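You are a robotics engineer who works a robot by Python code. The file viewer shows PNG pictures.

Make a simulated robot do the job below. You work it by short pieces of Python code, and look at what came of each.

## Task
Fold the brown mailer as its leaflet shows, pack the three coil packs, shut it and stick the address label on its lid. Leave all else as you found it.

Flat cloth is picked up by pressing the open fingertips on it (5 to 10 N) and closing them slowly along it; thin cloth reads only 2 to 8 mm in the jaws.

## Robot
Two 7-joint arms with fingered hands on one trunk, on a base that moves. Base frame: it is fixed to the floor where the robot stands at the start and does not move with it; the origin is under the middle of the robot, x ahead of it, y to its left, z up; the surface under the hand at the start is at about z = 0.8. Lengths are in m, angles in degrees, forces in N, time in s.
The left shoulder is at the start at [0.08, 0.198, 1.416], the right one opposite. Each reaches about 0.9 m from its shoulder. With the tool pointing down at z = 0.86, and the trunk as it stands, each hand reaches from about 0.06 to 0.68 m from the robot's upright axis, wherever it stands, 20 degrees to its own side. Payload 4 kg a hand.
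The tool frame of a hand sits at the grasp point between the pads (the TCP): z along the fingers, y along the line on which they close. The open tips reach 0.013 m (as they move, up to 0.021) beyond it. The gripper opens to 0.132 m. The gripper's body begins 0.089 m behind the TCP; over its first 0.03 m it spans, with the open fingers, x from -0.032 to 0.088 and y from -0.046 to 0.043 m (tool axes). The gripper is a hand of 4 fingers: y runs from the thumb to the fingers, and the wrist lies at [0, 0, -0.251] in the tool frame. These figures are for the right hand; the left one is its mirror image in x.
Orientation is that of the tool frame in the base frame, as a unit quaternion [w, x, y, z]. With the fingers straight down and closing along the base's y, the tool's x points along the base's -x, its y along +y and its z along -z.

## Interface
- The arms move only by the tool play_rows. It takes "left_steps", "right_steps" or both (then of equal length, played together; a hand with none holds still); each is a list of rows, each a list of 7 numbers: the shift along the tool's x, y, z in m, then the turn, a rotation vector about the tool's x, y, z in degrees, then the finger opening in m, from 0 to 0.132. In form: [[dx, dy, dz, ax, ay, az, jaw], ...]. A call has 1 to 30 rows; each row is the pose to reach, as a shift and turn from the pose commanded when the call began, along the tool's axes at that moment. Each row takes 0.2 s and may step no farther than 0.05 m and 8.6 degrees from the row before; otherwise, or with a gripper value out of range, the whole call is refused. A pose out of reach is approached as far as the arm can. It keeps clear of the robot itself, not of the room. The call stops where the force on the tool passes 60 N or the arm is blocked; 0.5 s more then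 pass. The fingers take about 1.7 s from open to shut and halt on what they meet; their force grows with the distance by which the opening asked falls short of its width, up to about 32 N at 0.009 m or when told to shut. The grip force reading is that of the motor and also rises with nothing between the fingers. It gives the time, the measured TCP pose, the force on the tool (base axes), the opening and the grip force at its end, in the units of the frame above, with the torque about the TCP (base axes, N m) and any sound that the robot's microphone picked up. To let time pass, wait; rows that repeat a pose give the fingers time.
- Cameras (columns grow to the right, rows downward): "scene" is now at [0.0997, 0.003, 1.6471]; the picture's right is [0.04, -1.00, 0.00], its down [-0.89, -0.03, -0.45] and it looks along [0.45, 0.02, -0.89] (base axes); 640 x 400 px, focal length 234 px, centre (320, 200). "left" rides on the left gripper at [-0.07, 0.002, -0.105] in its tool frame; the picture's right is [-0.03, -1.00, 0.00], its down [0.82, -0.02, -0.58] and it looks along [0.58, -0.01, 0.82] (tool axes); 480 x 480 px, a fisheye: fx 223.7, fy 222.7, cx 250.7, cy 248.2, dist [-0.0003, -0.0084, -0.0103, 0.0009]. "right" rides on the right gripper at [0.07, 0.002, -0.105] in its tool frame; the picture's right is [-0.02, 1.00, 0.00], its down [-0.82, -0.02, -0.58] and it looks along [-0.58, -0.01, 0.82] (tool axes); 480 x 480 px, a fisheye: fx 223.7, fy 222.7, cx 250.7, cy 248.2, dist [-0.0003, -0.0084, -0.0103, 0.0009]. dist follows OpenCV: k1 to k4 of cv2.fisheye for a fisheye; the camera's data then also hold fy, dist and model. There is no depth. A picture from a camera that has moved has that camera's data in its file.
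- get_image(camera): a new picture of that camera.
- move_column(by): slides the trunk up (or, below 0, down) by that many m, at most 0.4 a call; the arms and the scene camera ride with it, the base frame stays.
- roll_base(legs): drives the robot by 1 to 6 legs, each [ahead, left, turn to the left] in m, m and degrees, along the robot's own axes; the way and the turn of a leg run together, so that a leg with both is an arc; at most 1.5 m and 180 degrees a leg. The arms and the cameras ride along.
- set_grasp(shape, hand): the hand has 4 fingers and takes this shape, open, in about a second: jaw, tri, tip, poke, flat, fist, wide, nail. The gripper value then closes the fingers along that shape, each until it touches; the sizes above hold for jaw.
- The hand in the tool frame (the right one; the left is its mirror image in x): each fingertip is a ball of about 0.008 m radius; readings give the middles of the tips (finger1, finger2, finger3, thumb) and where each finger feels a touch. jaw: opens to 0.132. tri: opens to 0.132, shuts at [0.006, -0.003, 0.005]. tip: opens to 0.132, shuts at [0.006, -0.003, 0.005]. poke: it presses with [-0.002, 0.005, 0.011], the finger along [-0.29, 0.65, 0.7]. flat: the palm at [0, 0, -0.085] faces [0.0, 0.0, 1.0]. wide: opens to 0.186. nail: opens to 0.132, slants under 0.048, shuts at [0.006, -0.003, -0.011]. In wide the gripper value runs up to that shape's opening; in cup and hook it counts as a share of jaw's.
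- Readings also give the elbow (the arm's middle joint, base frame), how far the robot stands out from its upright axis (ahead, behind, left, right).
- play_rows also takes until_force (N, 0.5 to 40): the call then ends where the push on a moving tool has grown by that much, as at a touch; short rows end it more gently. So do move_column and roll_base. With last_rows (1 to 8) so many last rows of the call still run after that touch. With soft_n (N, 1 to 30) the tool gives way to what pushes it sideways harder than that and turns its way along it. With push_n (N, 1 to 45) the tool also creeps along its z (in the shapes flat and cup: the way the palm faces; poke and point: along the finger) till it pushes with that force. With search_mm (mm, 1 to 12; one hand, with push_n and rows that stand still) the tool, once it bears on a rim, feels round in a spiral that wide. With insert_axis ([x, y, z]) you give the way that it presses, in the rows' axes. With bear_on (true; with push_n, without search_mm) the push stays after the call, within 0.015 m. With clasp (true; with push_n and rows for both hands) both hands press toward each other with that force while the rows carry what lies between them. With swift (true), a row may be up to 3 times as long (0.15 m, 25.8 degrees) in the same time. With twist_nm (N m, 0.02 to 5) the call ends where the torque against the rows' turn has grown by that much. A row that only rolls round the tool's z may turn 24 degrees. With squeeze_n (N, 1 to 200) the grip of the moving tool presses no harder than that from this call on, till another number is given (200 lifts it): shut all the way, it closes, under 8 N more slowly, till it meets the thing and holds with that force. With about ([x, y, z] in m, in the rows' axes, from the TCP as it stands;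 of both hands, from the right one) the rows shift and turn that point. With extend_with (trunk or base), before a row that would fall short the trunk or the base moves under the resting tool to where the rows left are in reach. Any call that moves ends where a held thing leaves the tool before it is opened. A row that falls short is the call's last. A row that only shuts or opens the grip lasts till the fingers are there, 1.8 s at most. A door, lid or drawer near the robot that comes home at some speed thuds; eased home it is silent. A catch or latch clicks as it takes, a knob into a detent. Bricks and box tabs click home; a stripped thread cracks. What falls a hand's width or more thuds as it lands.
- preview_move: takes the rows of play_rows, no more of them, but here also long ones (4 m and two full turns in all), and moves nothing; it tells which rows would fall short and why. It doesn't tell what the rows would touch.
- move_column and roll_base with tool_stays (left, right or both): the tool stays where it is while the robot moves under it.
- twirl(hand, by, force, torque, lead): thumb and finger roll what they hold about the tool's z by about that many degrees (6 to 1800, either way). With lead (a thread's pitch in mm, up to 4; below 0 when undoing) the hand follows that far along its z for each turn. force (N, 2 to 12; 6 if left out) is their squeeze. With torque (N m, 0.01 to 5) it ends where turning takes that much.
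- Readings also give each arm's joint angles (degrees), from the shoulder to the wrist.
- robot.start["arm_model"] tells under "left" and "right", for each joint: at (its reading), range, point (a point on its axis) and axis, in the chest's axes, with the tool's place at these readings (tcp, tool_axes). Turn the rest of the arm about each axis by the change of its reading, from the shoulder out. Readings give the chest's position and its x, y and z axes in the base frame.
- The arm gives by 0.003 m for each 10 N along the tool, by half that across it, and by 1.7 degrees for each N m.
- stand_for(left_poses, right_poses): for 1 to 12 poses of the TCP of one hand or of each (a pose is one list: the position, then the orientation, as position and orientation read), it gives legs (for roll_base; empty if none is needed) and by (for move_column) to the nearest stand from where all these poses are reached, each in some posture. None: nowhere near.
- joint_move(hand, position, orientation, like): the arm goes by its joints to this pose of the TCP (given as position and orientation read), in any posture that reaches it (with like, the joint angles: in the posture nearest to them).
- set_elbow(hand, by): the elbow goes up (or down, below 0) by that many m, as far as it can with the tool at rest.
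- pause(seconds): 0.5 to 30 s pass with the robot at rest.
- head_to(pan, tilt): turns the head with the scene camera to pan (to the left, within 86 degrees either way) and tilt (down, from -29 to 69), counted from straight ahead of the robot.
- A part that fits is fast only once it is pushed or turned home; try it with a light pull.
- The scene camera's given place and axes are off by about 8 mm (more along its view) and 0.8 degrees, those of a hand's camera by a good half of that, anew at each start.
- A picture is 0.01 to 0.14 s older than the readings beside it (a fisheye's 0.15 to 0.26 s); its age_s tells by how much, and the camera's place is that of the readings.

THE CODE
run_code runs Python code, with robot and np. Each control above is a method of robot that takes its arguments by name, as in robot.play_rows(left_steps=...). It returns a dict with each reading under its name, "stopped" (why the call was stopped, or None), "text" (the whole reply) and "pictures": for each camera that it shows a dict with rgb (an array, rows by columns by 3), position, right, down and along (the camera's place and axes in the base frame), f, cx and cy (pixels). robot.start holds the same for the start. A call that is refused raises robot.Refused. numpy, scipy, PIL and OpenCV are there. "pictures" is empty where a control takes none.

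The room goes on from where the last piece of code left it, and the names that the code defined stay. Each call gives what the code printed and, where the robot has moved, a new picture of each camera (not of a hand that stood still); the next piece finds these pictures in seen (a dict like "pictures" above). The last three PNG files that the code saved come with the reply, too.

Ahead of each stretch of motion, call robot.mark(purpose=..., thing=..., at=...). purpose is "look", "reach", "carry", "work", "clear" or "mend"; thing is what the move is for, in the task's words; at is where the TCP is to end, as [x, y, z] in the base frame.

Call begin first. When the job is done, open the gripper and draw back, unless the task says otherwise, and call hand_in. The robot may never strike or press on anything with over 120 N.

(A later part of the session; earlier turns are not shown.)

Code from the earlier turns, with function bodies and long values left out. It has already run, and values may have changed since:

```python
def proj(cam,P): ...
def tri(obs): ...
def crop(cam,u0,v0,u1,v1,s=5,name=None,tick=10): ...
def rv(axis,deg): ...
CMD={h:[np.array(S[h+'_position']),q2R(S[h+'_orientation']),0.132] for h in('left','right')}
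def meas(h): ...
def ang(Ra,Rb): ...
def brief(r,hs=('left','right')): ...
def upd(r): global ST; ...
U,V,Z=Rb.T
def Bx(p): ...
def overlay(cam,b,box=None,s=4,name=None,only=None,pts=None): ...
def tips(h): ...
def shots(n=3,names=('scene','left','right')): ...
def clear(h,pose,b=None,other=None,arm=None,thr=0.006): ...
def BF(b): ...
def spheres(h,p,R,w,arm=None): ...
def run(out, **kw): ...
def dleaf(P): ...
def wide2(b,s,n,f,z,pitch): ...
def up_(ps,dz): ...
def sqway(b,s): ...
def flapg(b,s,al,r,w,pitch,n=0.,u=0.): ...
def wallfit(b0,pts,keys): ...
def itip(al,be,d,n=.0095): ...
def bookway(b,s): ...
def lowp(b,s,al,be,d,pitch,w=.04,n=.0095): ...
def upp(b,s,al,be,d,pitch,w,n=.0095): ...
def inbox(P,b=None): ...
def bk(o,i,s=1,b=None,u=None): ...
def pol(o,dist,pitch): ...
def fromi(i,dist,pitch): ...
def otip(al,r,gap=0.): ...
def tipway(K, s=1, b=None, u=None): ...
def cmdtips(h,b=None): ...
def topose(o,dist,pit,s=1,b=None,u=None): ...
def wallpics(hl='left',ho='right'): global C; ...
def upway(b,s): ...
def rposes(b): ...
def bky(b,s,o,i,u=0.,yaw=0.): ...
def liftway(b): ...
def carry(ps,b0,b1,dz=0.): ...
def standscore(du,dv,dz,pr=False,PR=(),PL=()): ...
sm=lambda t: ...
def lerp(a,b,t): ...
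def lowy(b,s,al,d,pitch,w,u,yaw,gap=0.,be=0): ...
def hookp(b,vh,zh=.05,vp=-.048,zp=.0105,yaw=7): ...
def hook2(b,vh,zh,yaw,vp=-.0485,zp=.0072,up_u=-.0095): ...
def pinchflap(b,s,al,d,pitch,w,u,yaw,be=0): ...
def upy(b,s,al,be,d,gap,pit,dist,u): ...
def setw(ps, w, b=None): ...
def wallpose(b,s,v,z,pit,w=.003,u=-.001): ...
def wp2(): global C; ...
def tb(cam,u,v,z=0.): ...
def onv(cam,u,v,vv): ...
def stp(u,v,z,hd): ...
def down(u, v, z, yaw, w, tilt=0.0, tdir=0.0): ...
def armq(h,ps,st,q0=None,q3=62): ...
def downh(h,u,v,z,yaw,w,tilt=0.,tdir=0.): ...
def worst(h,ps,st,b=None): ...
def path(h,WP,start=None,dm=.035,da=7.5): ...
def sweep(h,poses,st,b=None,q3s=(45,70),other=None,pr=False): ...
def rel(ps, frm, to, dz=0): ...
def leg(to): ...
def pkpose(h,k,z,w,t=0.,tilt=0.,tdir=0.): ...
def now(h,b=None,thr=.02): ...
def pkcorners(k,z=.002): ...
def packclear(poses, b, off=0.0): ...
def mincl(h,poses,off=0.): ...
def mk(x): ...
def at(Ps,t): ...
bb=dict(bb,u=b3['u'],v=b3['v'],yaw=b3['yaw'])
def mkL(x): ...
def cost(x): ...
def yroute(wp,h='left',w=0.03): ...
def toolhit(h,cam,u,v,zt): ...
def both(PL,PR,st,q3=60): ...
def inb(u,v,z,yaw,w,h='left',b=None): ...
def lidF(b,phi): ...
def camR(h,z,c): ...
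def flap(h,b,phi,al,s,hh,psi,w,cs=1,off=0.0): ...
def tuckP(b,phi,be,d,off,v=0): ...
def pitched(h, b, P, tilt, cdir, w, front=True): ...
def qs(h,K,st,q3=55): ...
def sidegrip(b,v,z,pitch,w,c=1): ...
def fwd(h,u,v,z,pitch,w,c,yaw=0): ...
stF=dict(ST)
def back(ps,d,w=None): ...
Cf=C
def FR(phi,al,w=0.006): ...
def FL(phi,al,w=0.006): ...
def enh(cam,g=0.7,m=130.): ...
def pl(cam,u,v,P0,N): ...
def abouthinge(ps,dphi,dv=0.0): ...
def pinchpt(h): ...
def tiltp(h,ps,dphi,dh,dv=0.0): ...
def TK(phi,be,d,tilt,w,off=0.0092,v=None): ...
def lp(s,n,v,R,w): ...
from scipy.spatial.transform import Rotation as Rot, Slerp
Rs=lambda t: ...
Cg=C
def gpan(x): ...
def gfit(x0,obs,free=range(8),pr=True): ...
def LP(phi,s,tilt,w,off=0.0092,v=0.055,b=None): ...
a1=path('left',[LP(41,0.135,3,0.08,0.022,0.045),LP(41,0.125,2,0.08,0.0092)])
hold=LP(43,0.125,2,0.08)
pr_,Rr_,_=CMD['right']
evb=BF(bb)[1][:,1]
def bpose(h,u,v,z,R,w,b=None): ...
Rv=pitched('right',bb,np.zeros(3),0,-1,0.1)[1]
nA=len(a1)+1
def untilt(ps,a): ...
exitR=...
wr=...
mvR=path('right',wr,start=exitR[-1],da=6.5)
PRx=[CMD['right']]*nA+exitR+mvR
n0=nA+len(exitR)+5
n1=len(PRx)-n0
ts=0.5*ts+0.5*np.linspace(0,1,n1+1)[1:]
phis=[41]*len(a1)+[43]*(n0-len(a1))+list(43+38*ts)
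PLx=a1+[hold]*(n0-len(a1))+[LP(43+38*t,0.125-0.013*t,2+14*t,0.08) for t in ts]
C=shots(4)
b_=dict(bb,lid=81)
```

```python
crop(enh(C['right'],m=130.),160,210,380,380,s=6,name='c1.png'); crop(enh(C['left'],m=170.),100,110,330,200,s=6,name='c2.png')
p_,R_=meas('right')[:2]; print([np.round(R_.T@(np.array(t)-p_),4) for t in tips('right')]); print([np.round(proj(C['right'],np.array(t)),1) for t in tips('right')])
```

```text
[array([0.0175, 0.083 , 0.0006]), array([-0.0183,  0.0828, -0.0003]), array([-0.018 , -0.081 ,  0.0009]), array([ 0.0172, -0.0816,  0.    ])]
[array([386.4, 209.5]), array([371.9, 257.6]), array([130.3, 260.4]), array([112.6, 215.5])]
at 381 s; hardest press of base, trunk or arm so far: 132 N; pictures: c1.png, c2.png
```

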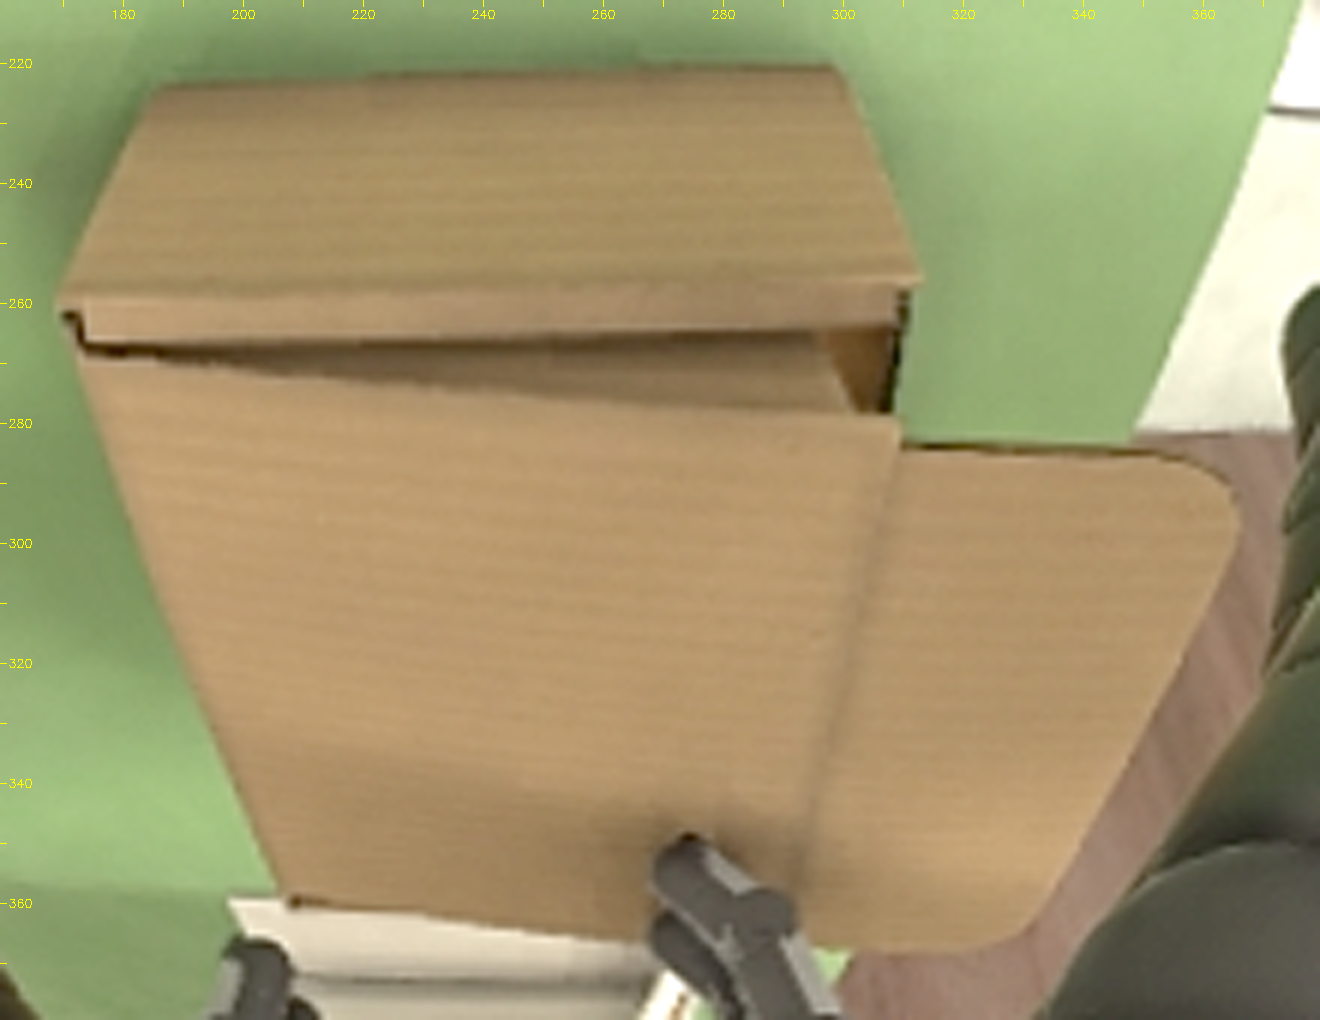

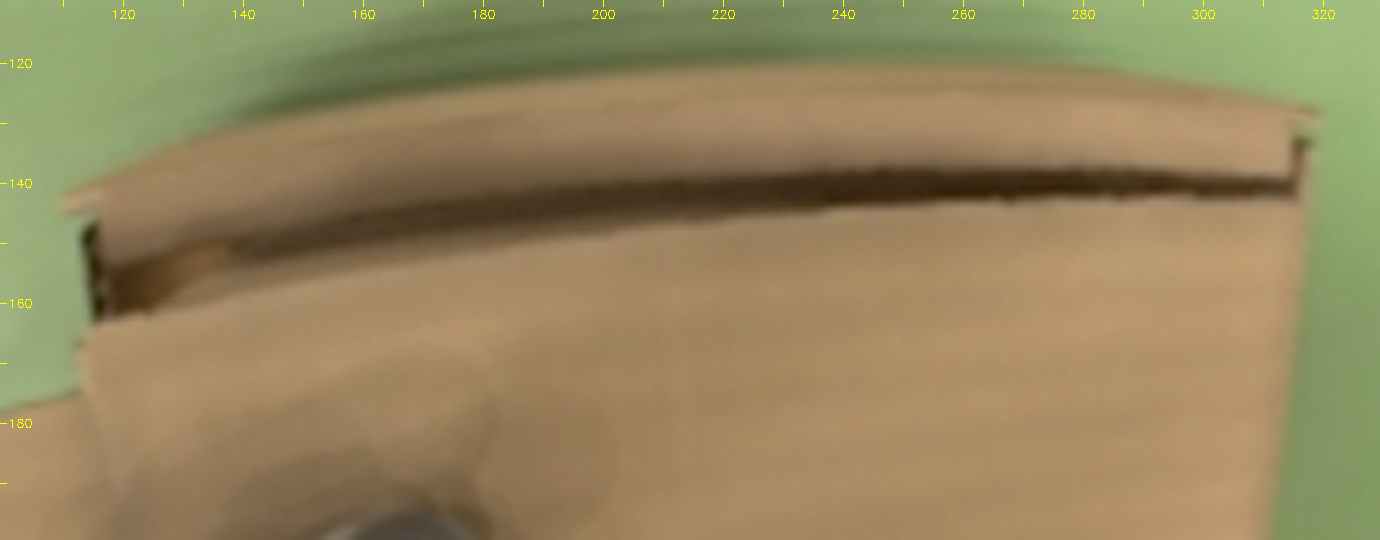

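```python
obs=[('right','oR',0,298.5,220.5),('right','oR',3,185,224),('right','oR',1,313,256),('right','oR',2,169,260),('right','lid',0,174,269),('right','lid',1,307.5,279.5),('right','lid',3,208,360),('right','tuck',3,366,296),('right','tuck',4,331,363)]
xr=gfit([bb['u'],bb['v'],0,4.6,0,0,81,0],obs,free=(0,1,2,3,6,7))
obl=[('left','oL',1,110,143),('left','oL',2,319.5,128.5),('left','lid',2,115,164),('left','lid',3,315,142.5),('left','lid',0,287,320),('left','lid',1,181,354),('left','tuck',4,38,212)]
xl=gfit([bb['u'],bb['v'],0,4.6,0,0,81,0],obl,free=(0,1,2,3,6,7))
bt=dict(bb,u=xr[0],v=xr[1],yaw=xr[3]); F,R0b=BF(bt)
for nm_,uv,v_ in [('side wall front top',(313,256),-.112),('front wall top',(310,259),-.109),('front wall top b',(307,278),-.085),('back wall top',(171,262),-.109),('hinge',(173.5,269),-.1),('lid end',(309.5,279.5),-.1),('tuck tip',(366,296),-.078),('flap front',(296,265),-.102)]:
    print(nm_,inbox(pl(C['right'],*uv,F(0,v_,0),R0b[:,1]),bt).round(4)-[0,0,round(xr[2],4)])
```

```text
[ 0. -0.  1.  1. -1.  0.  0.  1. -1. -1.  1.  0. -1. -2.  0.  0.  1. -0.]
{'u': 0.049, 'v': 0.1313, 'z': 0.0008, 'yaw': 5.6558, 'pitch': 0.0, 'roll': 0.0, 'lid': 80.6244, 'tuck': 2.3113}
[-1. -1.  0.  0. -1. -1.  1.  1. -0. -3. -2.  0.  5.  4.]
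{'u': 0.0478, 'v': 0.1282, 'z': 0.0007, 'yaw': 4.6487, 'pitch': 0.0, 'roll': 0.0, 'lid': 81.662, 'tuck': 11.7985}
side wall front top [-0.0706 -0.112   0.0744]
front wall top [-0.0678 -0.109   0.0751]
front wall top b [-0.0675 -0.085   0.0762]
back wall top [ 0.069  -0.109   0.0731]
hinge [ 0.0686 -0.1     0.0734]
lid end [-0.0645 -0.1     0.0941]
tuck tip [-0.1277 -0.078   0.1019]
flap front [-0.0547 -0.102   0.0748]
at 381 s; hardest press of base, trunk or arm so far: 132 N; pictures: none, as the robot has not moved
```

```python
from scipy.optimize import brentq
bb.update(u=0.0505,v=0.13,yaw=5.2,lid=81,tuck=0)
print([np.round(proj(C['right'],p_+R_@np.array([0.018,sy*0.101,-0.013])),1) for sy in (1,-1)])
Hh=np.array([0.069,0.073]); RIM=np.array([-0.069,0.075])
def Cc(phi): f=np.radians(phi); return Hh+0.135*np.array([-np.sin(f),np.cos(f)])
def tn(g): g=np.radians(g); return np.array([-np.cos(g),-np.sin(g)]),np.array([-np.sin(g),np.cos(g)])
def Fp(phi,g,d,off=0.0092): t,n=tn(g); return Cc(phi)+d*t+off*n
def rimphi(g): return brentq(lambda p:(Cc(p)-RIM)@tn(g)[1]-0.001,76,95)
def grip(Fq,Bq,v=-0.05,h='right',b=None):
    b=b or bb; F,R0=BF(b); d=np.array(Bq)-np.array(Fq); D=np.linalg.norm(d); w=min(D-0.016,0.186); j=d/D
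    zt=np.interp(w,(0.132,0.186),(0.005,-0.013)); m=np.array(Fq)+j*(w/2+0.008); z2=np.array([j[1],-j[0]]); c=m-z2*zt
    return (F(c[0],v,c[1]),camR(h,R0@np.array([z2[0],0,z2[1]]),(-1 if h=='right' else 1)*R0[:,1]),float(w))
def prof(ps,phi,g,h='right'):
    P_,r_,nm=spheres(h,*ps); Q=inbox(P_)[:,[0,2]]; k=np.array([n in('prox','mid','dist','tip','palm') for n in nm])
    def sd(a,b): a=np.array(a);b=np.array(b); t=np.clip((Q-a)@(b-a)/((b-a)@(b-a)),0,1); d=np.linalg.norm(Q-a-t[:,None]*(b-a),axis=1)-r_-0.001; d[~k]=9; return d
    o={}
    for n_,(a,b) in {'tuck':(Cc(phi),Cc(phi)+0.064*tn(g)[0]),'lid':(Hh,Cc(phi)),'back':((0.0695,0),Hh),'front':((-0.07,0),(-0.068,0.074))}.items():
        d=sd(a,b); tip=np.array([n=='tip' for n in nm]); o[n_]=(round(d[tip].min()*1000,1),round(d[~tip].min()*1000,1),nm[int(np.where(~tip,d,9).argmin())])
    return ' '.join('%s %s'%(k_,v_) for k_,v_ in o.items() if min(v_[:2])<8)
ST1=[(81,-9,.054,(0.088,0.108)),(86,-4,.054,(0.088,0.096)),(None,3,.054,(0.086,0.084)),(None,13,.0535,(0.085,0.075)),(None,24,.0525,(0.084,0.069)),(None,35,.0515,(0.0835,0.066)),(None,46,.05,(0.0825,0.064)),(None,56,.049,(0.0815,0.063)),(None,64,.048,(0.0805,0.063)),(None,70,.047,(0.080,0.063))]
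K2=[]
for ph,g,d,Bq in ST1:
    ph=ph or rimphi(g); Fq=Fp(ph,g,d); ps=grip(Fq,Bq); K2.append(ps)
    print(round(ph,1),g,Fq.round(4),'w %.3f'%ps[2],prof(ps,ph,g))
pre=(K2[0][0]+Z*0.014,K2[0][1],0.186)
AP=path('right',[(pre[0]-evb*0.05+Z*0.012,pre[1],0.186),pre],dm=0.035)
print(len(AP),[clear('right',p,bb,thr=0.012) for p in AP]); sweep('right',AP+K2,stF,None,q3s=(45,)); print(both([CMD['left']],AP+K2,stF,42))
```

```text
[array([419.7, 220.9]), array([ 78.9, 227.2])]
81 -9 [-0.1162  0.1117] w 0.186 tuck (np.float64(-0.3), np.float64(5.5), 'dist')
86 -4 [-0.1189  0.0954] w 0.186 tuck (np.float64(-0.3), np.float64(5.3), 'dist')
88.7 3 [-0.1204  0.0825] w 0.186 tuck (np.float64(-0.3), np.float64(4.9), 'dist') lid (np.float64(7.2), np.float64(9.0), 'dist') back (np.float64(7.2), np.float64(9.0), 'dist')
88.4 13 [-0.1201  0.0737] w 0.186 tuck (np.float64(-0.3), np.float64(4.1), 'dist') lid (np.float64(3.5), np.float64(1.9), 'dist') back (np.float64(3.5), np.float64(1.9), 'dist')
88.1 24 [-0.1176  0.0645] w 0.186 tuck (np.float64(-0.3), np.float64(3.2), 'dist') lid (np.float64(6.0), np.float64(0.4), 'dist') back (np.float64(5.5), np.float64(0.4), 'dist')
87.7 35 [-0.1134  0.0564] w 0.181 tuck (np.float64(-0.3), np.float64(2.5), 'dist') lid (np.float64(6.6), np.float64(-1.7), 'dist') back (np.float64(5.0), np.float64(-1.7), 'dist')
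87.1 46 [-0.1072  0.0501] w 0.174 tuck (np.float64(-0.3), np.float64(1.8), 'dist') lid (np.float64(6.7), np.float64(-2.9), 'dist') back (np.float64(3.9), np.float64(-2.9), 'dist')
86.3 56 [-0.1008  0.0462] w 0.167 tuck (np.float64(-0.3), np.float64(1.3), 'dist') lid (np.float64(6.5), np.float64(-3.3), 'dist') back (np.float64(2.9), np.float64(-3.3), 'dist')
85.1 64 [-0.0948  0.0453] w 0.160 tuck (np.float64(-0.3), np.float64(1.0), 'dist') lid (np.float64(5.7), np.float64(-3.2), 'dist') back (np.float64(1.9), np.float64(-3.2), 'dist') front (np.float64(16.5), np.float64(7.2), 'mid')
83.3 70 [-0.0898  0.0477] w 0.154 tuck (np.float64(-0.3), np.float64(0.7), 'dist') lid (np.float64(5.4), np.float64(-2.6), 'dist') back (np.float64(1.4), np.float64(-2.6), 'dist') front (np.float64(11.6), np.float64(4.5), 'mid')
4 [[], [], [], []]
q3 45: q1 -20..-10 q2>=19 q6>=-133 q7 -132..-122 e0.0 leaf 253@13 {}
((0.001, 5, 'fore/wrist'), [91, 61, 30, 1, 3, 0, 1, 4, 5, 4, 4, 3, 3, 3])
at 381 s; hardest press of base, trunk or arm so far: 132 N; pictures: none, as the robot has not moved
```

```python
r=robot.pause(seconds=0.6); upd(r); brief(r); print(CMD['right'][2])
p_,R_=meas('right')[:2]; print([np.round(R_.T@(np.array(t)-p_),4) for t in tips('right')])
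C=shots(2); print([np.round(proj(C['right'],np.array(t)),1) for t in tips('right')])
crop(enh(C['right']),40,190,460,400,s=3,name='c1.png')
```

```text
t 381.4 stopped: None
  left p [0.4164 0.1587 0.9174] err [ 0.6 -0.7  0.8] 0.5 F [-0.9, -0.2, 1.1] T [0.01, 0.08, 0.0] w 0.08 g 0.1 q [ -14.   10.   33.   69.   36. -120. -122.]
  right p [ 0.469  -0.0594  0.9339] err [-0.   0.5 -1.1] 0.4 F [-0.9, -0.1, -0.2] T [-0.01, 0.01, 0.03] w 0.1844 g 0.1 q [  -7.   19.   46.   41.   49. -133. -128.]
  * left_mean force [-0.26, -0.31, 1.85]
  * left_touch [[-0.0215, 0.05, 0.0139], None, None, None]
  * right_mean force [-0.11, -0.04, -0.13]
  * hardest press of base, trunk or arm so far 132 N
  * stops so far 4
0.186
[array([ 0.0181,  0.1034, -0.0126]), array([-0.0182,  0.1018, -0.013 ]), array([-0.018 , -0.1016, -0.0125]), array([ 0.0182, -0.1   , -0.0138])]
[array([421.7, 220.7]), array([401.5, 268.4]), array([ 98.7, 272.5]), array([ 78.9, 227.6])]
at 381 s; hardest press of base, trunk or arm so far: 132 N; pictures: scene, c1.png
```

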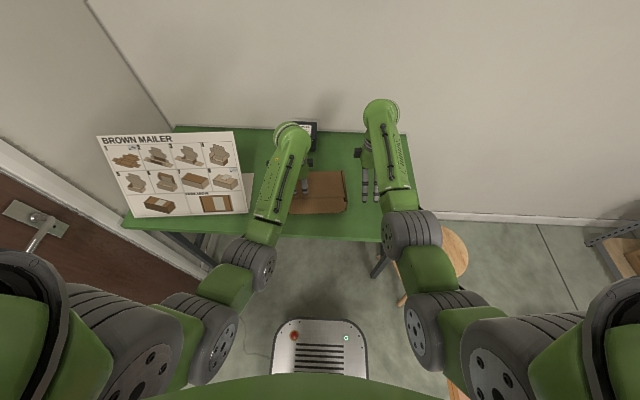

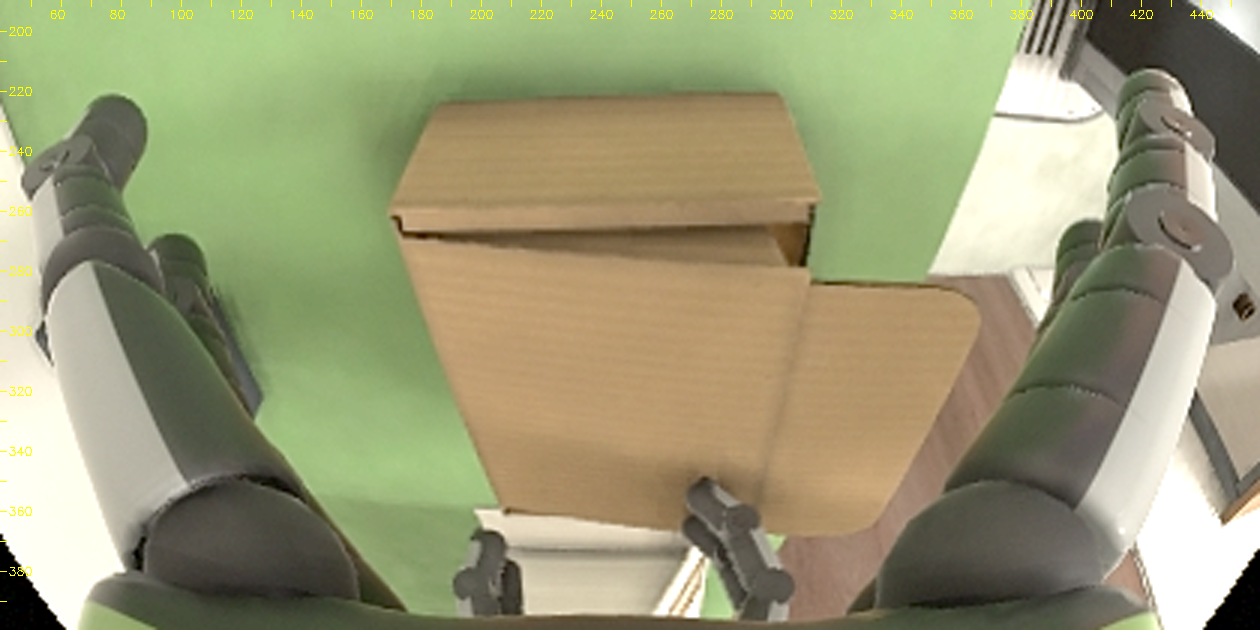

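```python
eub=BF(bb)[1][:,0]
tl=np.array(tips('left')[0]); pl_,Rl_,wl_=CMD['left']
def rollL(a): D=rv(tuple(-eub),a); return (tl+D@(pl_-tl)+evb*0.009*np.radians(a),D@Rl_,wl_)
print(inbox(rollL(18)[0]-rollL(18)[1][:,2]*0.25))
ST1=[(81,-9,.054,(0.088,0.108)),(86,-4,.054,(0.088,0.096)),(None,3,.054,(0.086,0.084)),(None,13,.0535,(0.086,0.075)),(None,24,.0525,(0.086,0.069)),(None,35,.0515,(0.0855,0.066)),(None,46,.05,(0.0855,0.064)),(None,56,.049,(0.0848,0.063)),(None,64,.048,(0.0838,0.063)),(None,70,.047,(0.0828,0.063))]
K2=[grip(Fp(ph or rimphi(g),g,d),Bq) for ph,g,d,Bq in ST1]
pre=(K2[0][0]+Z*0.012,K2[0][1],0.186)
AP=path('right',[(pre[0]-evb*0.05+Z*0.012,pre[1],0.186),pre],dm=0.025)
LR=[rollL(a) for a in (4,11,17,20)]; LR+=[LR[-1]]*(len(AP)-4)
print(len(AP),both(LR,AP+K2,stF,42)); print(clear('left',LR[-1],bb,thr=0.01)); sweep('left',LR,stF,None,q3s=(35,55))
```

```text
[-0.0605  0.1351  0.3495]
6 ((0.052, 12, 'dist/prox'), [112, 110, 106, 94, 74, 54, 57, 58, 57, 55, 53, 52, 52, 52, 52, 52])
['lid/tip -0']
q3 35: q1 -11..-2 q2>=5 q6>=-118 q7 -129..-123 e0.0 leaf 86@3 {}
q3 55: q1 -11..-2 q2>=-3 q6>=-110 q7 -134..-128 e0.0 leaf 86@3 {}
at 381 s; hardest press of base, trunk or arm so far: 132 N; pictures: none, as the robot has not moved
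```

```python
robot.mark(purpose='reach',thing="the mailer's tuck flap",at=[float(x) for x in AP[-1][0]])
r=run({'left':LR,'right':AP},squeeze_n=20)
C=shots(3); overlay(C['right'],bb,s=2,name='c1.png'); print([inbox(t).round(4).tolist() for t in tips('right')])
```

```text
t 383.1 stopped: None
  left p [0.4135 0.171  0.9222] err [0.9 2.1 0.7] 0.3 F [0.3, 0.2, 2.5] T [-0.03, 0.1, 0.01] w 0.0807 g 0.0 q [  -3.    6.   34.   73.   55. -114. -129.]
  right p [0.4252 0.0593 0.9087] err [-0.5  3.4 -0.1] 0.3 F [-0.3, 0.3, 0.3] T [0.05, -0.03, -0.02] w 0.1844 g 0.0 q [ -20.   25.   39.   35.   44. -125. -120.]
  * left_touch [[-0.0233, 0.0498, 0.0153], None, None, None]
  * left joints allow a turn about the tool's z of [40.0, -310.0]
  * right joints allow a turn about the tool's z of [300.0, -50.0]
  * hardest press of base, trunk or arm so far 132 N
  * stops so far 4
[[-0.1182, -0.0641, 0.123], [-0.1164, -0.0278, 0.1233], [0.087, -0.0291, 0.1195], [0.0852, -0.0653, 0.1209]]
at 383 s; hardest press of base, trunk or arm so far: 132 N; pictures: scene, right, left, c1.png
```

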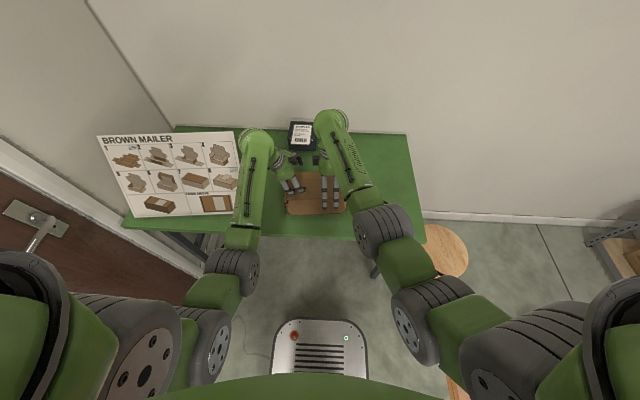

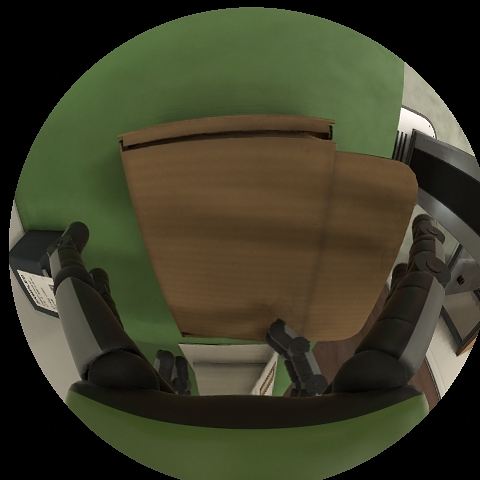

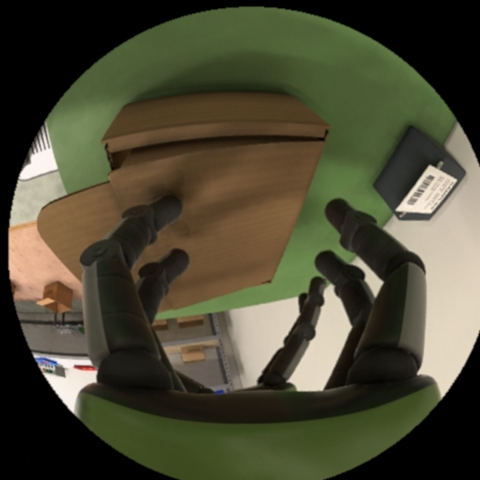

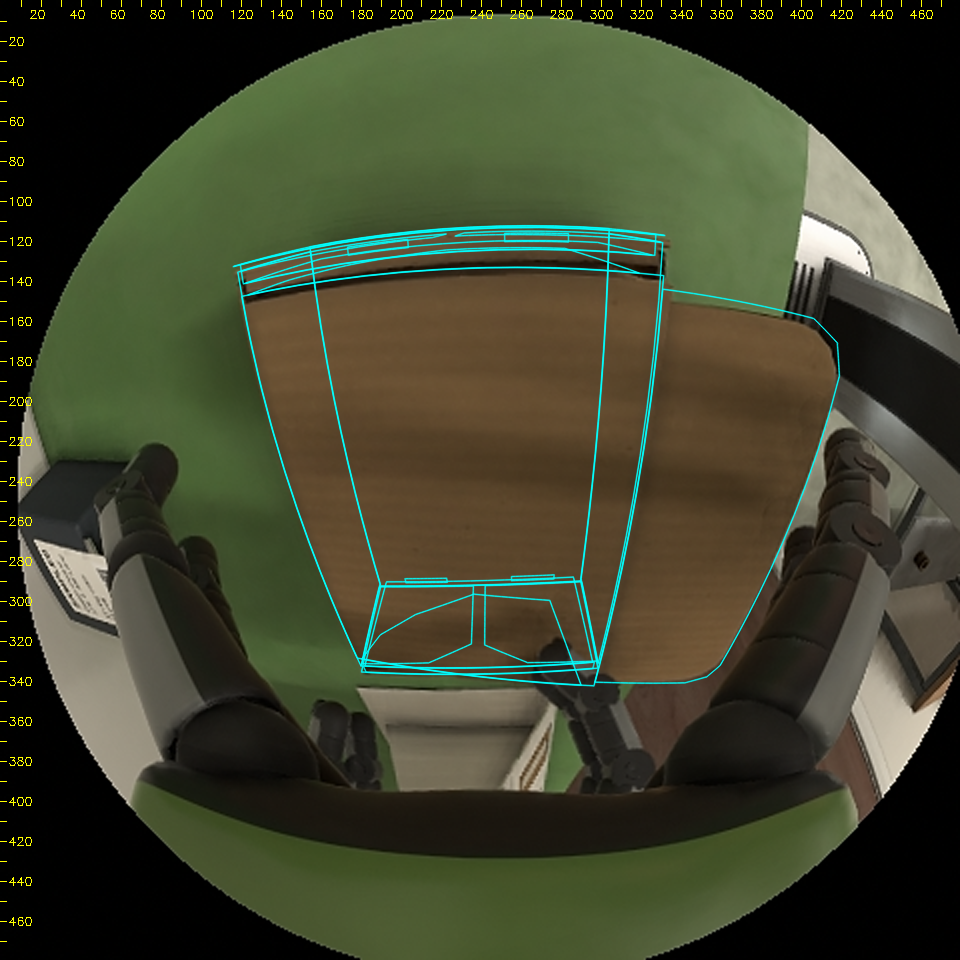

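```python
robot.mark(purpose='work',thing="fold the mailer's tuck flap",at=[float(x) for x in K2[-1][0]])
r=run({'right':K2+[K2[-1]]*2},until_force=14,squeeze_n=20)
C=shots(3); b_=dict(bb,lid=83,tuck=77); overlay(C['right'],b_,s=2,name='c1.png',only=['front','back','lid','tuck','sR']); overlay(C['left'],b_,s=2,name='c2.png',only=['front','back','lid','tuck','sL']); print([inbox(t).round(4).tolist() for t in tips('right')])
```

```text
!! stopped in row 12 (right hand): the held thing left the tool; the commanded pose is now the measured one
t 387.1 stopped: stopped in row 12 (right hand): the held thing left the tool; the commanded pose is now the measured one
  right p [0.4387 0.0603 0.854 ] err [ 1.3 -0.3  0.5] 0.0 F [0.5, -1.0, 1.7] T [-0.04, 0.14, -0.01] w 0.17 g 5.0 q [ -20.   24.   31.   40.   34. -109. -129.]
  * left_mean force [-1.16, -0.47, -0.27]
  * right_mean force [-1.65, -1.38, 1.02]
  * right_touch [[0.0182, 0.0878, -0.0001], [-0.0186, 0.0892, -0.0021], [-0.0178, -0.0818, -0.0122], [0.0184, -0.0829, -0.0114]]
  * right joints allow a turn about the tool's z of [310.0, -40.0]
  * hardest press of base, trunk or arm so far 132 N
  * stops so far 4
  * stopped in row 12 (right hand) the held thing left the tool; the commanded pose is now the measured one
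[[-0.0951, -0.0679, 0.0524], [-0.0943, -0.0316, 0.0528], [0.0894, -0.0325, 0.0663], [0.0876, -0.0686, 0.0683]]
at 387 s; hardest press of base, trunk or arm so far: 132 N; pictures: scene, right, c1.png, c2.png
```

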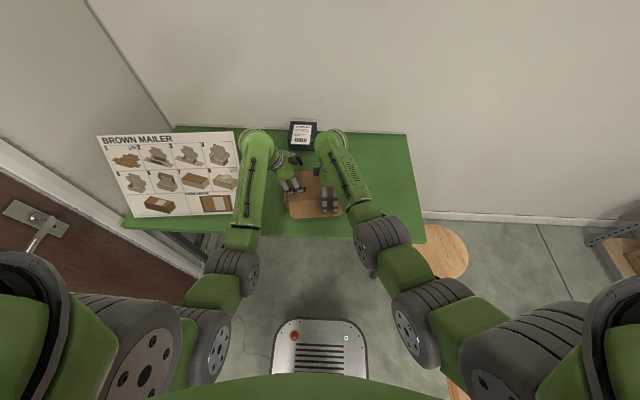

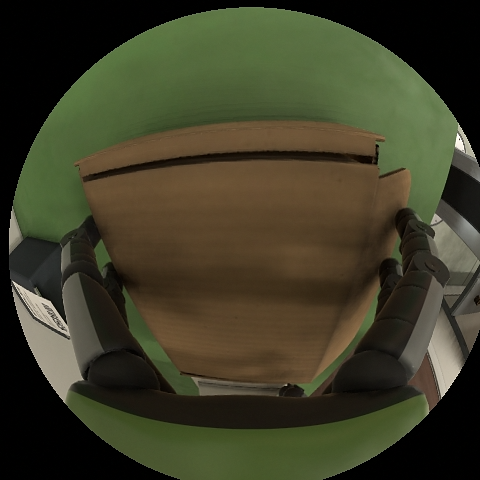

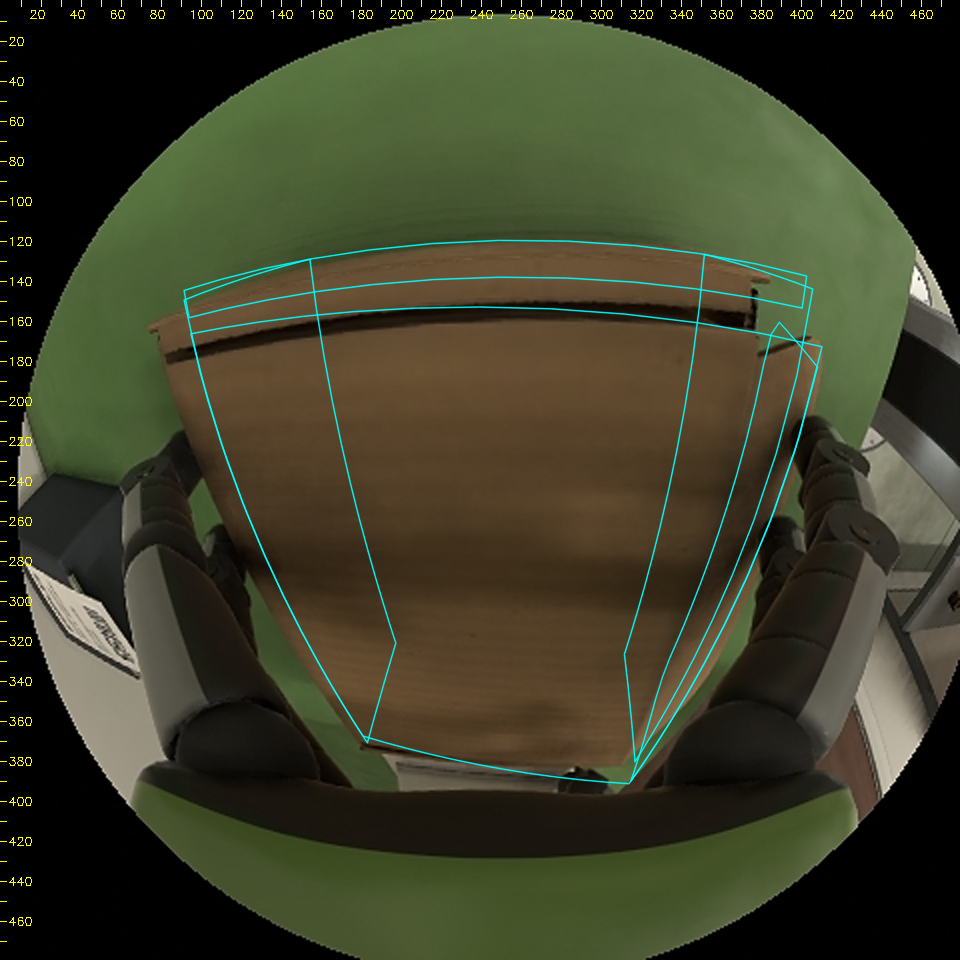

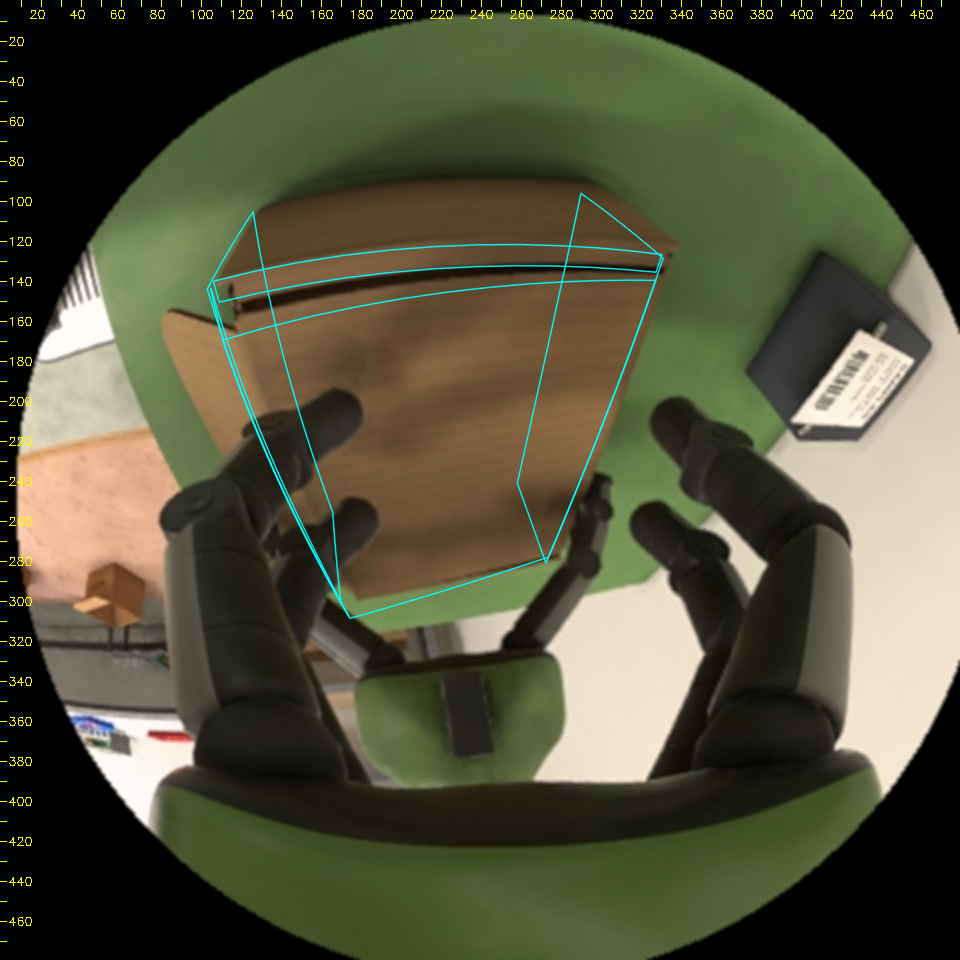

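```python
r=robot.pause(seconds=0.6); upd(r); brief(r); print(CMD['right'][2], [round(k[2],4) for k in K2])
print([inbox(t).round(4).tolist() for t in tips('right')])
C=shots(3); crop(enh(C['right']),340,120,440,290,s=7,name='c1.png'); crop(enh(C['left'],m=170.),70,80,350,320,s=4,name='c2.png')
```

```text
t 387.7 stopped: None
  left p [0.4143 0.1692 0.9209] err [ 1.7  0.3 -0.6] 0.3 F [0.0, 0.7, 0.7] T [-0.01, 0.01, 0.02] w 0.0808 g 0.0 q [  -3.    6.   34.   73.   55. -114. -129.]
  right p [0.439  0.0605 0.8541] err [ 1.6 -0.1  0.6] 0.1 F [0.4, -0.7, 3.0] T [-0.1, 0.15, 0.03] w 0.1703 g 5.0 q [ -20.   24.   31.   40.   34. -109. -129.]
  * left_mean force [0.25, 0.12, 0.0]
  * right_mean force [0.03, -0.81, 2.45]
  * right_touch [[0.0181, 0.0893, -0.0006], [-0.0189, 0.0894, -0.0017], [-0.0182, -0.0822, -0.0116], [0.0179, -0.0833, -0.0117]]
  * hardest press of base, trunk or arm so far 132 N
  * stops so far 4
0.15728767718077052 [0.186, 0.186, 0.186, 0.186, 0.186, 0.1831, 0.1772, 0.1703, 0.1635, 0.1573]
[[-0.0954, -0.0678, 0.0525], [-0.0939, -0.0315, 0.053], [0.0898, -0.0324, 0.0663], [0.088, -0.0685, 0.0683]]
at 388 s; hardest press of base, trunk or arm so far: 132 N; pictures: scene, c1.png, c2.png
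```

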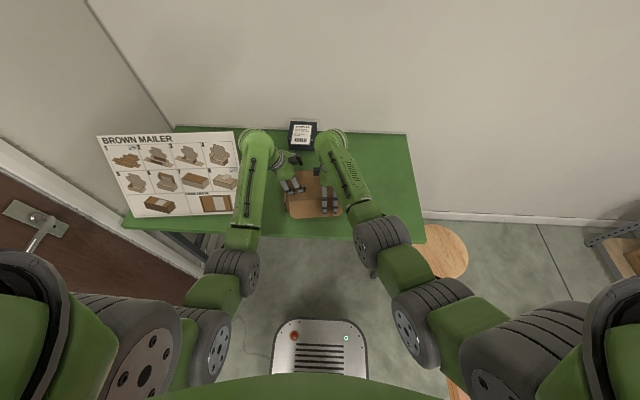

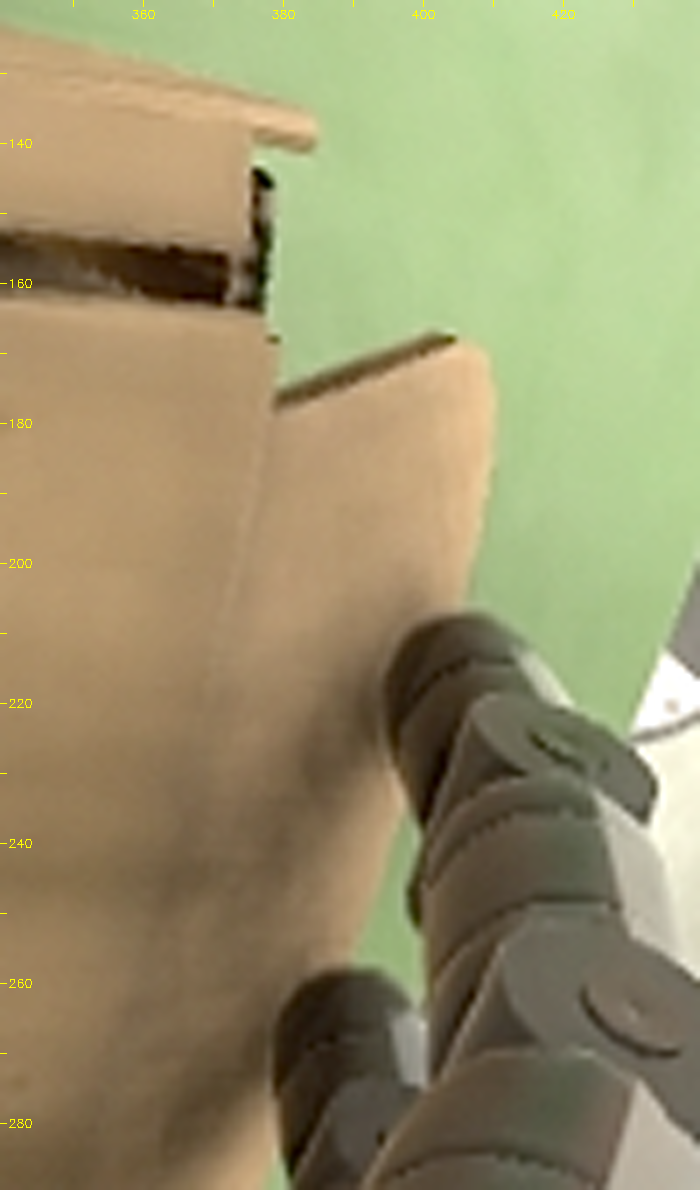

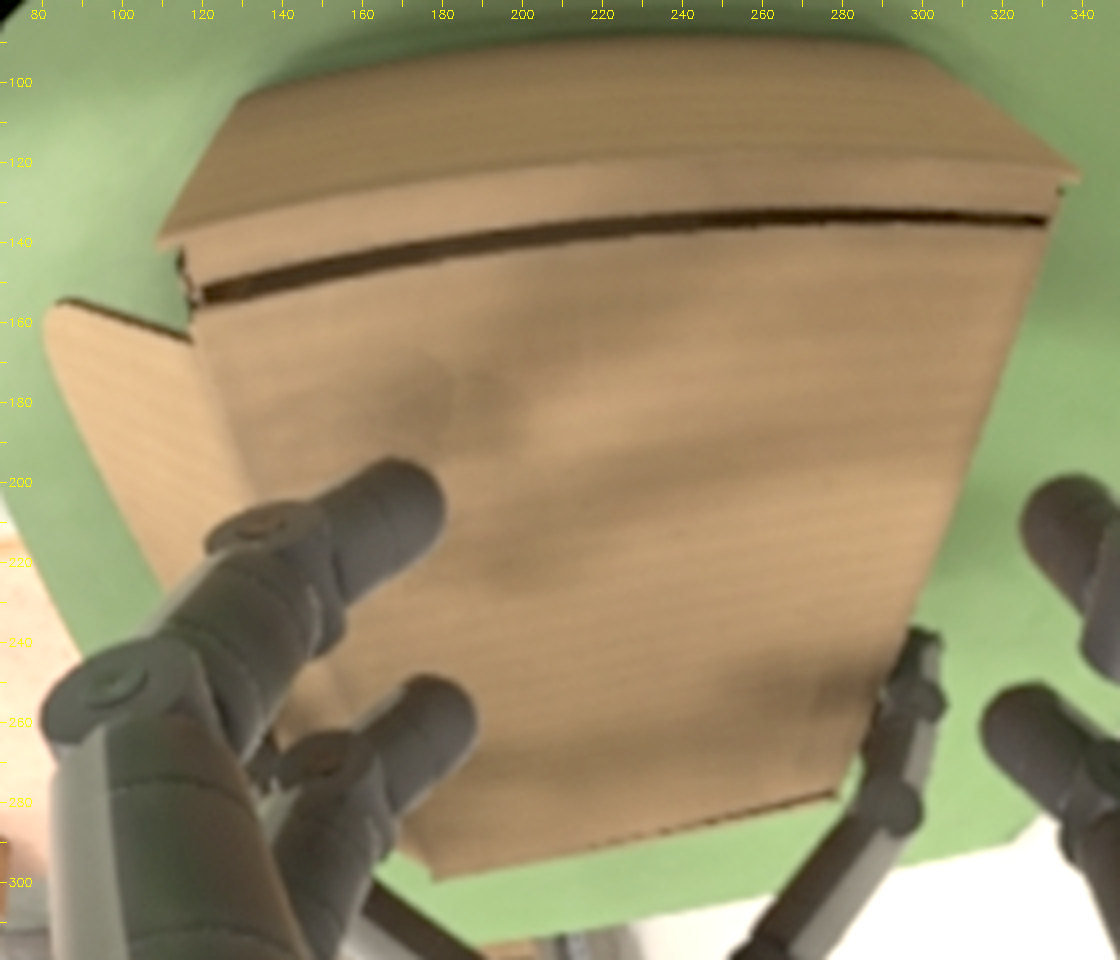

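```python
pr_,Rr_,_=CMD['right']
r=run({'right':[(pr_,Rr_,0.150),(pr_,Rr_,0.146),(pr_,Rr_,0.146),(pr_,Rr_,0.146)]},squeeze_n=12)
print([inbox(t).round(4).tolist() for t in tips('right')])
```

```text
t 388.8 stopped: None
  right p [0.439  0.0605 0.8542] err [ 1.6 -0.1  0.7] 0.0 F [0.2, -1.1, 2.0] T [-0.07, 0.15, 0.0] w 0.1703 g 4.9 q [ -20.   24.   31.   40.   34. -109. -129.]
  * left_mean force [-0.07, 0.01, -0.27]
  * right_mean force [0.91, -0.28, 2.82]
  * right_touch [[0.018, 0.089, -0.0012], [-0.0193, 0.0885, -0.002], [-0.0173, -0.0812, -0.0124], [0.0177, -0.0829, -0.011]]
  * right joints allow a turn about the tool's z of [310.0, -40.0]
  * hardest press of base, trunk or arm so far 132 N
  * stops so far 4
[[-0.0954, -0.0679, 0.0524], [-0.0939, -0.0315, 0.053], [0.0898, -0.0324, 0.0665], [0.088, -0.0685, 0.0685]]
at 389 s; hardest press of base, trunk or arm so far: 132 N; pictures: scene
```

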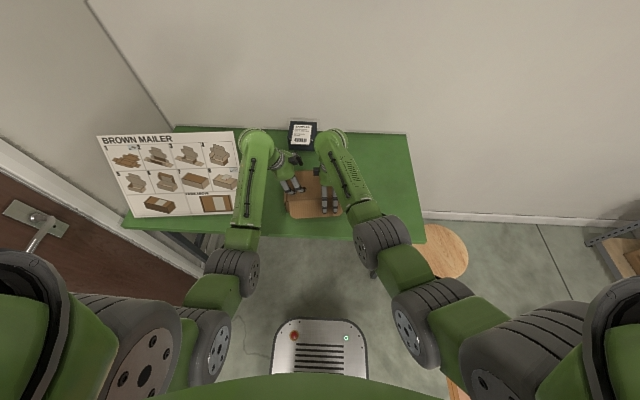

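```python
obs=[('right','oR',1,384.5,139),('right','oR',2,74,163),('right','lid',0,82,181),('right','lid',1,377,165),('right','tuck',3,409.5,176),('left','oL',0,131,103),('left','oL',3,299,93),('left','oL',1,109,140),('left','oL',2,339,124),('left','lid',2,117,157),('left','lid',3,331,136),('left','lid',0,277,278),('left','lid',1,178,299),('left','tuck',4,81,163)]
x=gfit([0.06,0.13,0,5,0,0,88,48],obs)
x=gfit([0.06,0.13,0,5,0,0,88,48],obs,free=(0,1,3,6,7))
# label and dispenser, from three left-camera views
for nm_,a,b_ in [('near-left',(Cf['left'],349.5,174),(Cg['left'],355.5,103)),('far-left',(Cf['left'],415.5,174),(Cg['left'],403,122)),('far-right',(Cf['left'],407.5,220),(Cg['left'],395,161))]:
    t_=tri([a,b_]); print(nm_,Bx(t_[0] if isinstance(t_,tuple) else t_).round(4))
crop(Cg['left'],330,85,420,180,s=10,name='c1.png',tick=5)
```

```text
[ 3. -5. -1. -2. -0. -0.  1. -4. -2.  9.  1. -3. -2. -3. -4. -3.  1. -1. -0. -2.  3. -0.  4. -1.  1. -1.  1.  3.]
{'u': 0.0591, 'v': 0.1333, 'z': 0.0001, 'yaw': 7.2039, 'pitch': 2.6588, 'roll': -0.2767, 'lid': 87.1866, 'tuck': 42.4757}
[ 2. -4.  2. -3.  2. -2. -1. -2. -2. 11. -1. -2. -4. -4. -2. -1.  2. -3.  2. -0.  3. -2.  5. -3.  3.  0.  1.  4.]
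{'u': 0.0576, 'v': 0.1337, 'z': 0.0, 'yaw': 7.0239, 'pitch': 0.0, 'roll': 0.0, 'lid': 87.4253, 'tuck': 44.329}
near-left [0.2605 0.243  0.071 ]
far-left [0.3738 0.242  0.0754]
far-right [0.3707 0.1662 0.0778]
at 389 s; hardest press of base, trunk or arm so far: 132 N; pictures: c1.png
```

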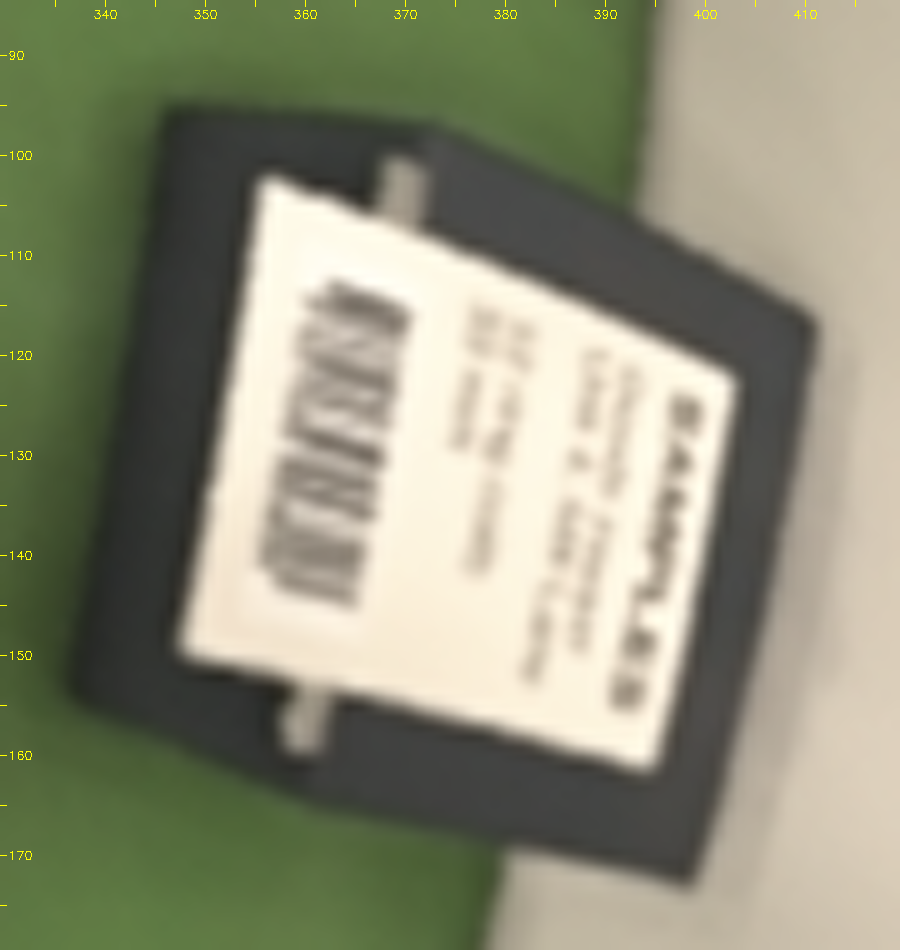

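```python
bb.update(u=0.0585,v=0.1335,yaw=6.8,lid=87.5,tuck=44); b0=dict(bb)
b2=dict(bb,u=bb['u']-0.035)
def push(Fq,tilt,rho,g,w=0.08,v=-0.04,b=None,h='right'):
    b=b or bb; F,R0=BF(b); t=np.radians(tilt); z=R0@np.array([np.sin(t),0,-np.cos(t)]); j=R0@np.array([np.cos(t),0,np.sin(t)])
    R=camR(h,z,(-1 if h=='right' else 1)*R0[:,1]); n2=tn(g)[1]; D=rv(tuple(R0@np.array([n2[0],0,n2[1]])),rho)
    return (F(Fq[0],v,Fq[1])+D@((w/2+0.008)*j-0.005*z),D@R,w)
for rho in (16,-16):
    ps=push((-0.07,0.1),12,rho,75,b=b2); print(rho,inbox(ps[0]-ps[1][:,2]*0.251,b2).round(3))
def prof3(ps,phi,g,h,b):
    P_,r_,nm=spheres(h,*ps); Q=inbox(P_,b)[:,[0,2]]
    def sd(a,b_): a=np.array(a);b_=np.array(b_); t=np.clip((Q-a)@(b_-a)/((b_-a)@(b_-a)),0,1); return np.linalg.norm(Q-a-t[:,None]*(b_-a),axis=1)-r_-0.001
    o=[]; tip=np.array([n=='tip' for n in nm])
    for n_,(a,b_) in {'tuck':(Cc(phi),Cc(phi)+0.064*tn(g)[0]),'lid':(Hh,Cc(phi)),'back':((0.0695,0),Hh),'front':((-0.07,0),(-0.068,0.074)),'table':((-0.3,-0.001),(0.3,-0.001))}.items():
        d=sd(a,b_); 
        if d.min()<0.01: o.append('%s tip %.1f %s %.1f'%(n_,d[tip].min()*1e3,nm[int(np.where(~tip,d,9).argmin())],d[~tip].min()*1e3))
    return '; '.join(o)
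def stopL(du=0.0,dz=0.0,b=None): return push((0.0855+du,0.067+dz),6,0,90,0.06,0.028,b or bb,'left')
print(prof3(stopL(b=b2),58,75,'left',b2),'|',prof3(stopL(b=b2),88,45,'left',b2))
sweep('left',[stopL(b=b2)],stF,None,q3s=(30,45))
```

```text
16 [-0.079  0.029  0.351]
-16 [-0.079 -0.109  0.351]
lid tip 8.1 dist -2.5; back tip 7.0 dist -2.5 | lid tip 8.1 dist -2.5; back tip 7.0 dist -2.5
q3 30: q1 -10..-10 q2>=53 q6>=-84 q7 -137..-137 e0.0 leaf 127@0 {}
q3 45: q1 -10..-10 q2>=53 q6>=-84 q7 -137..-137 e0.0 leaf 127@0 {}
at 389 s; hardest press of base, trunk or arm so far: 132 N; pictures: none, as the robot has not moved
```

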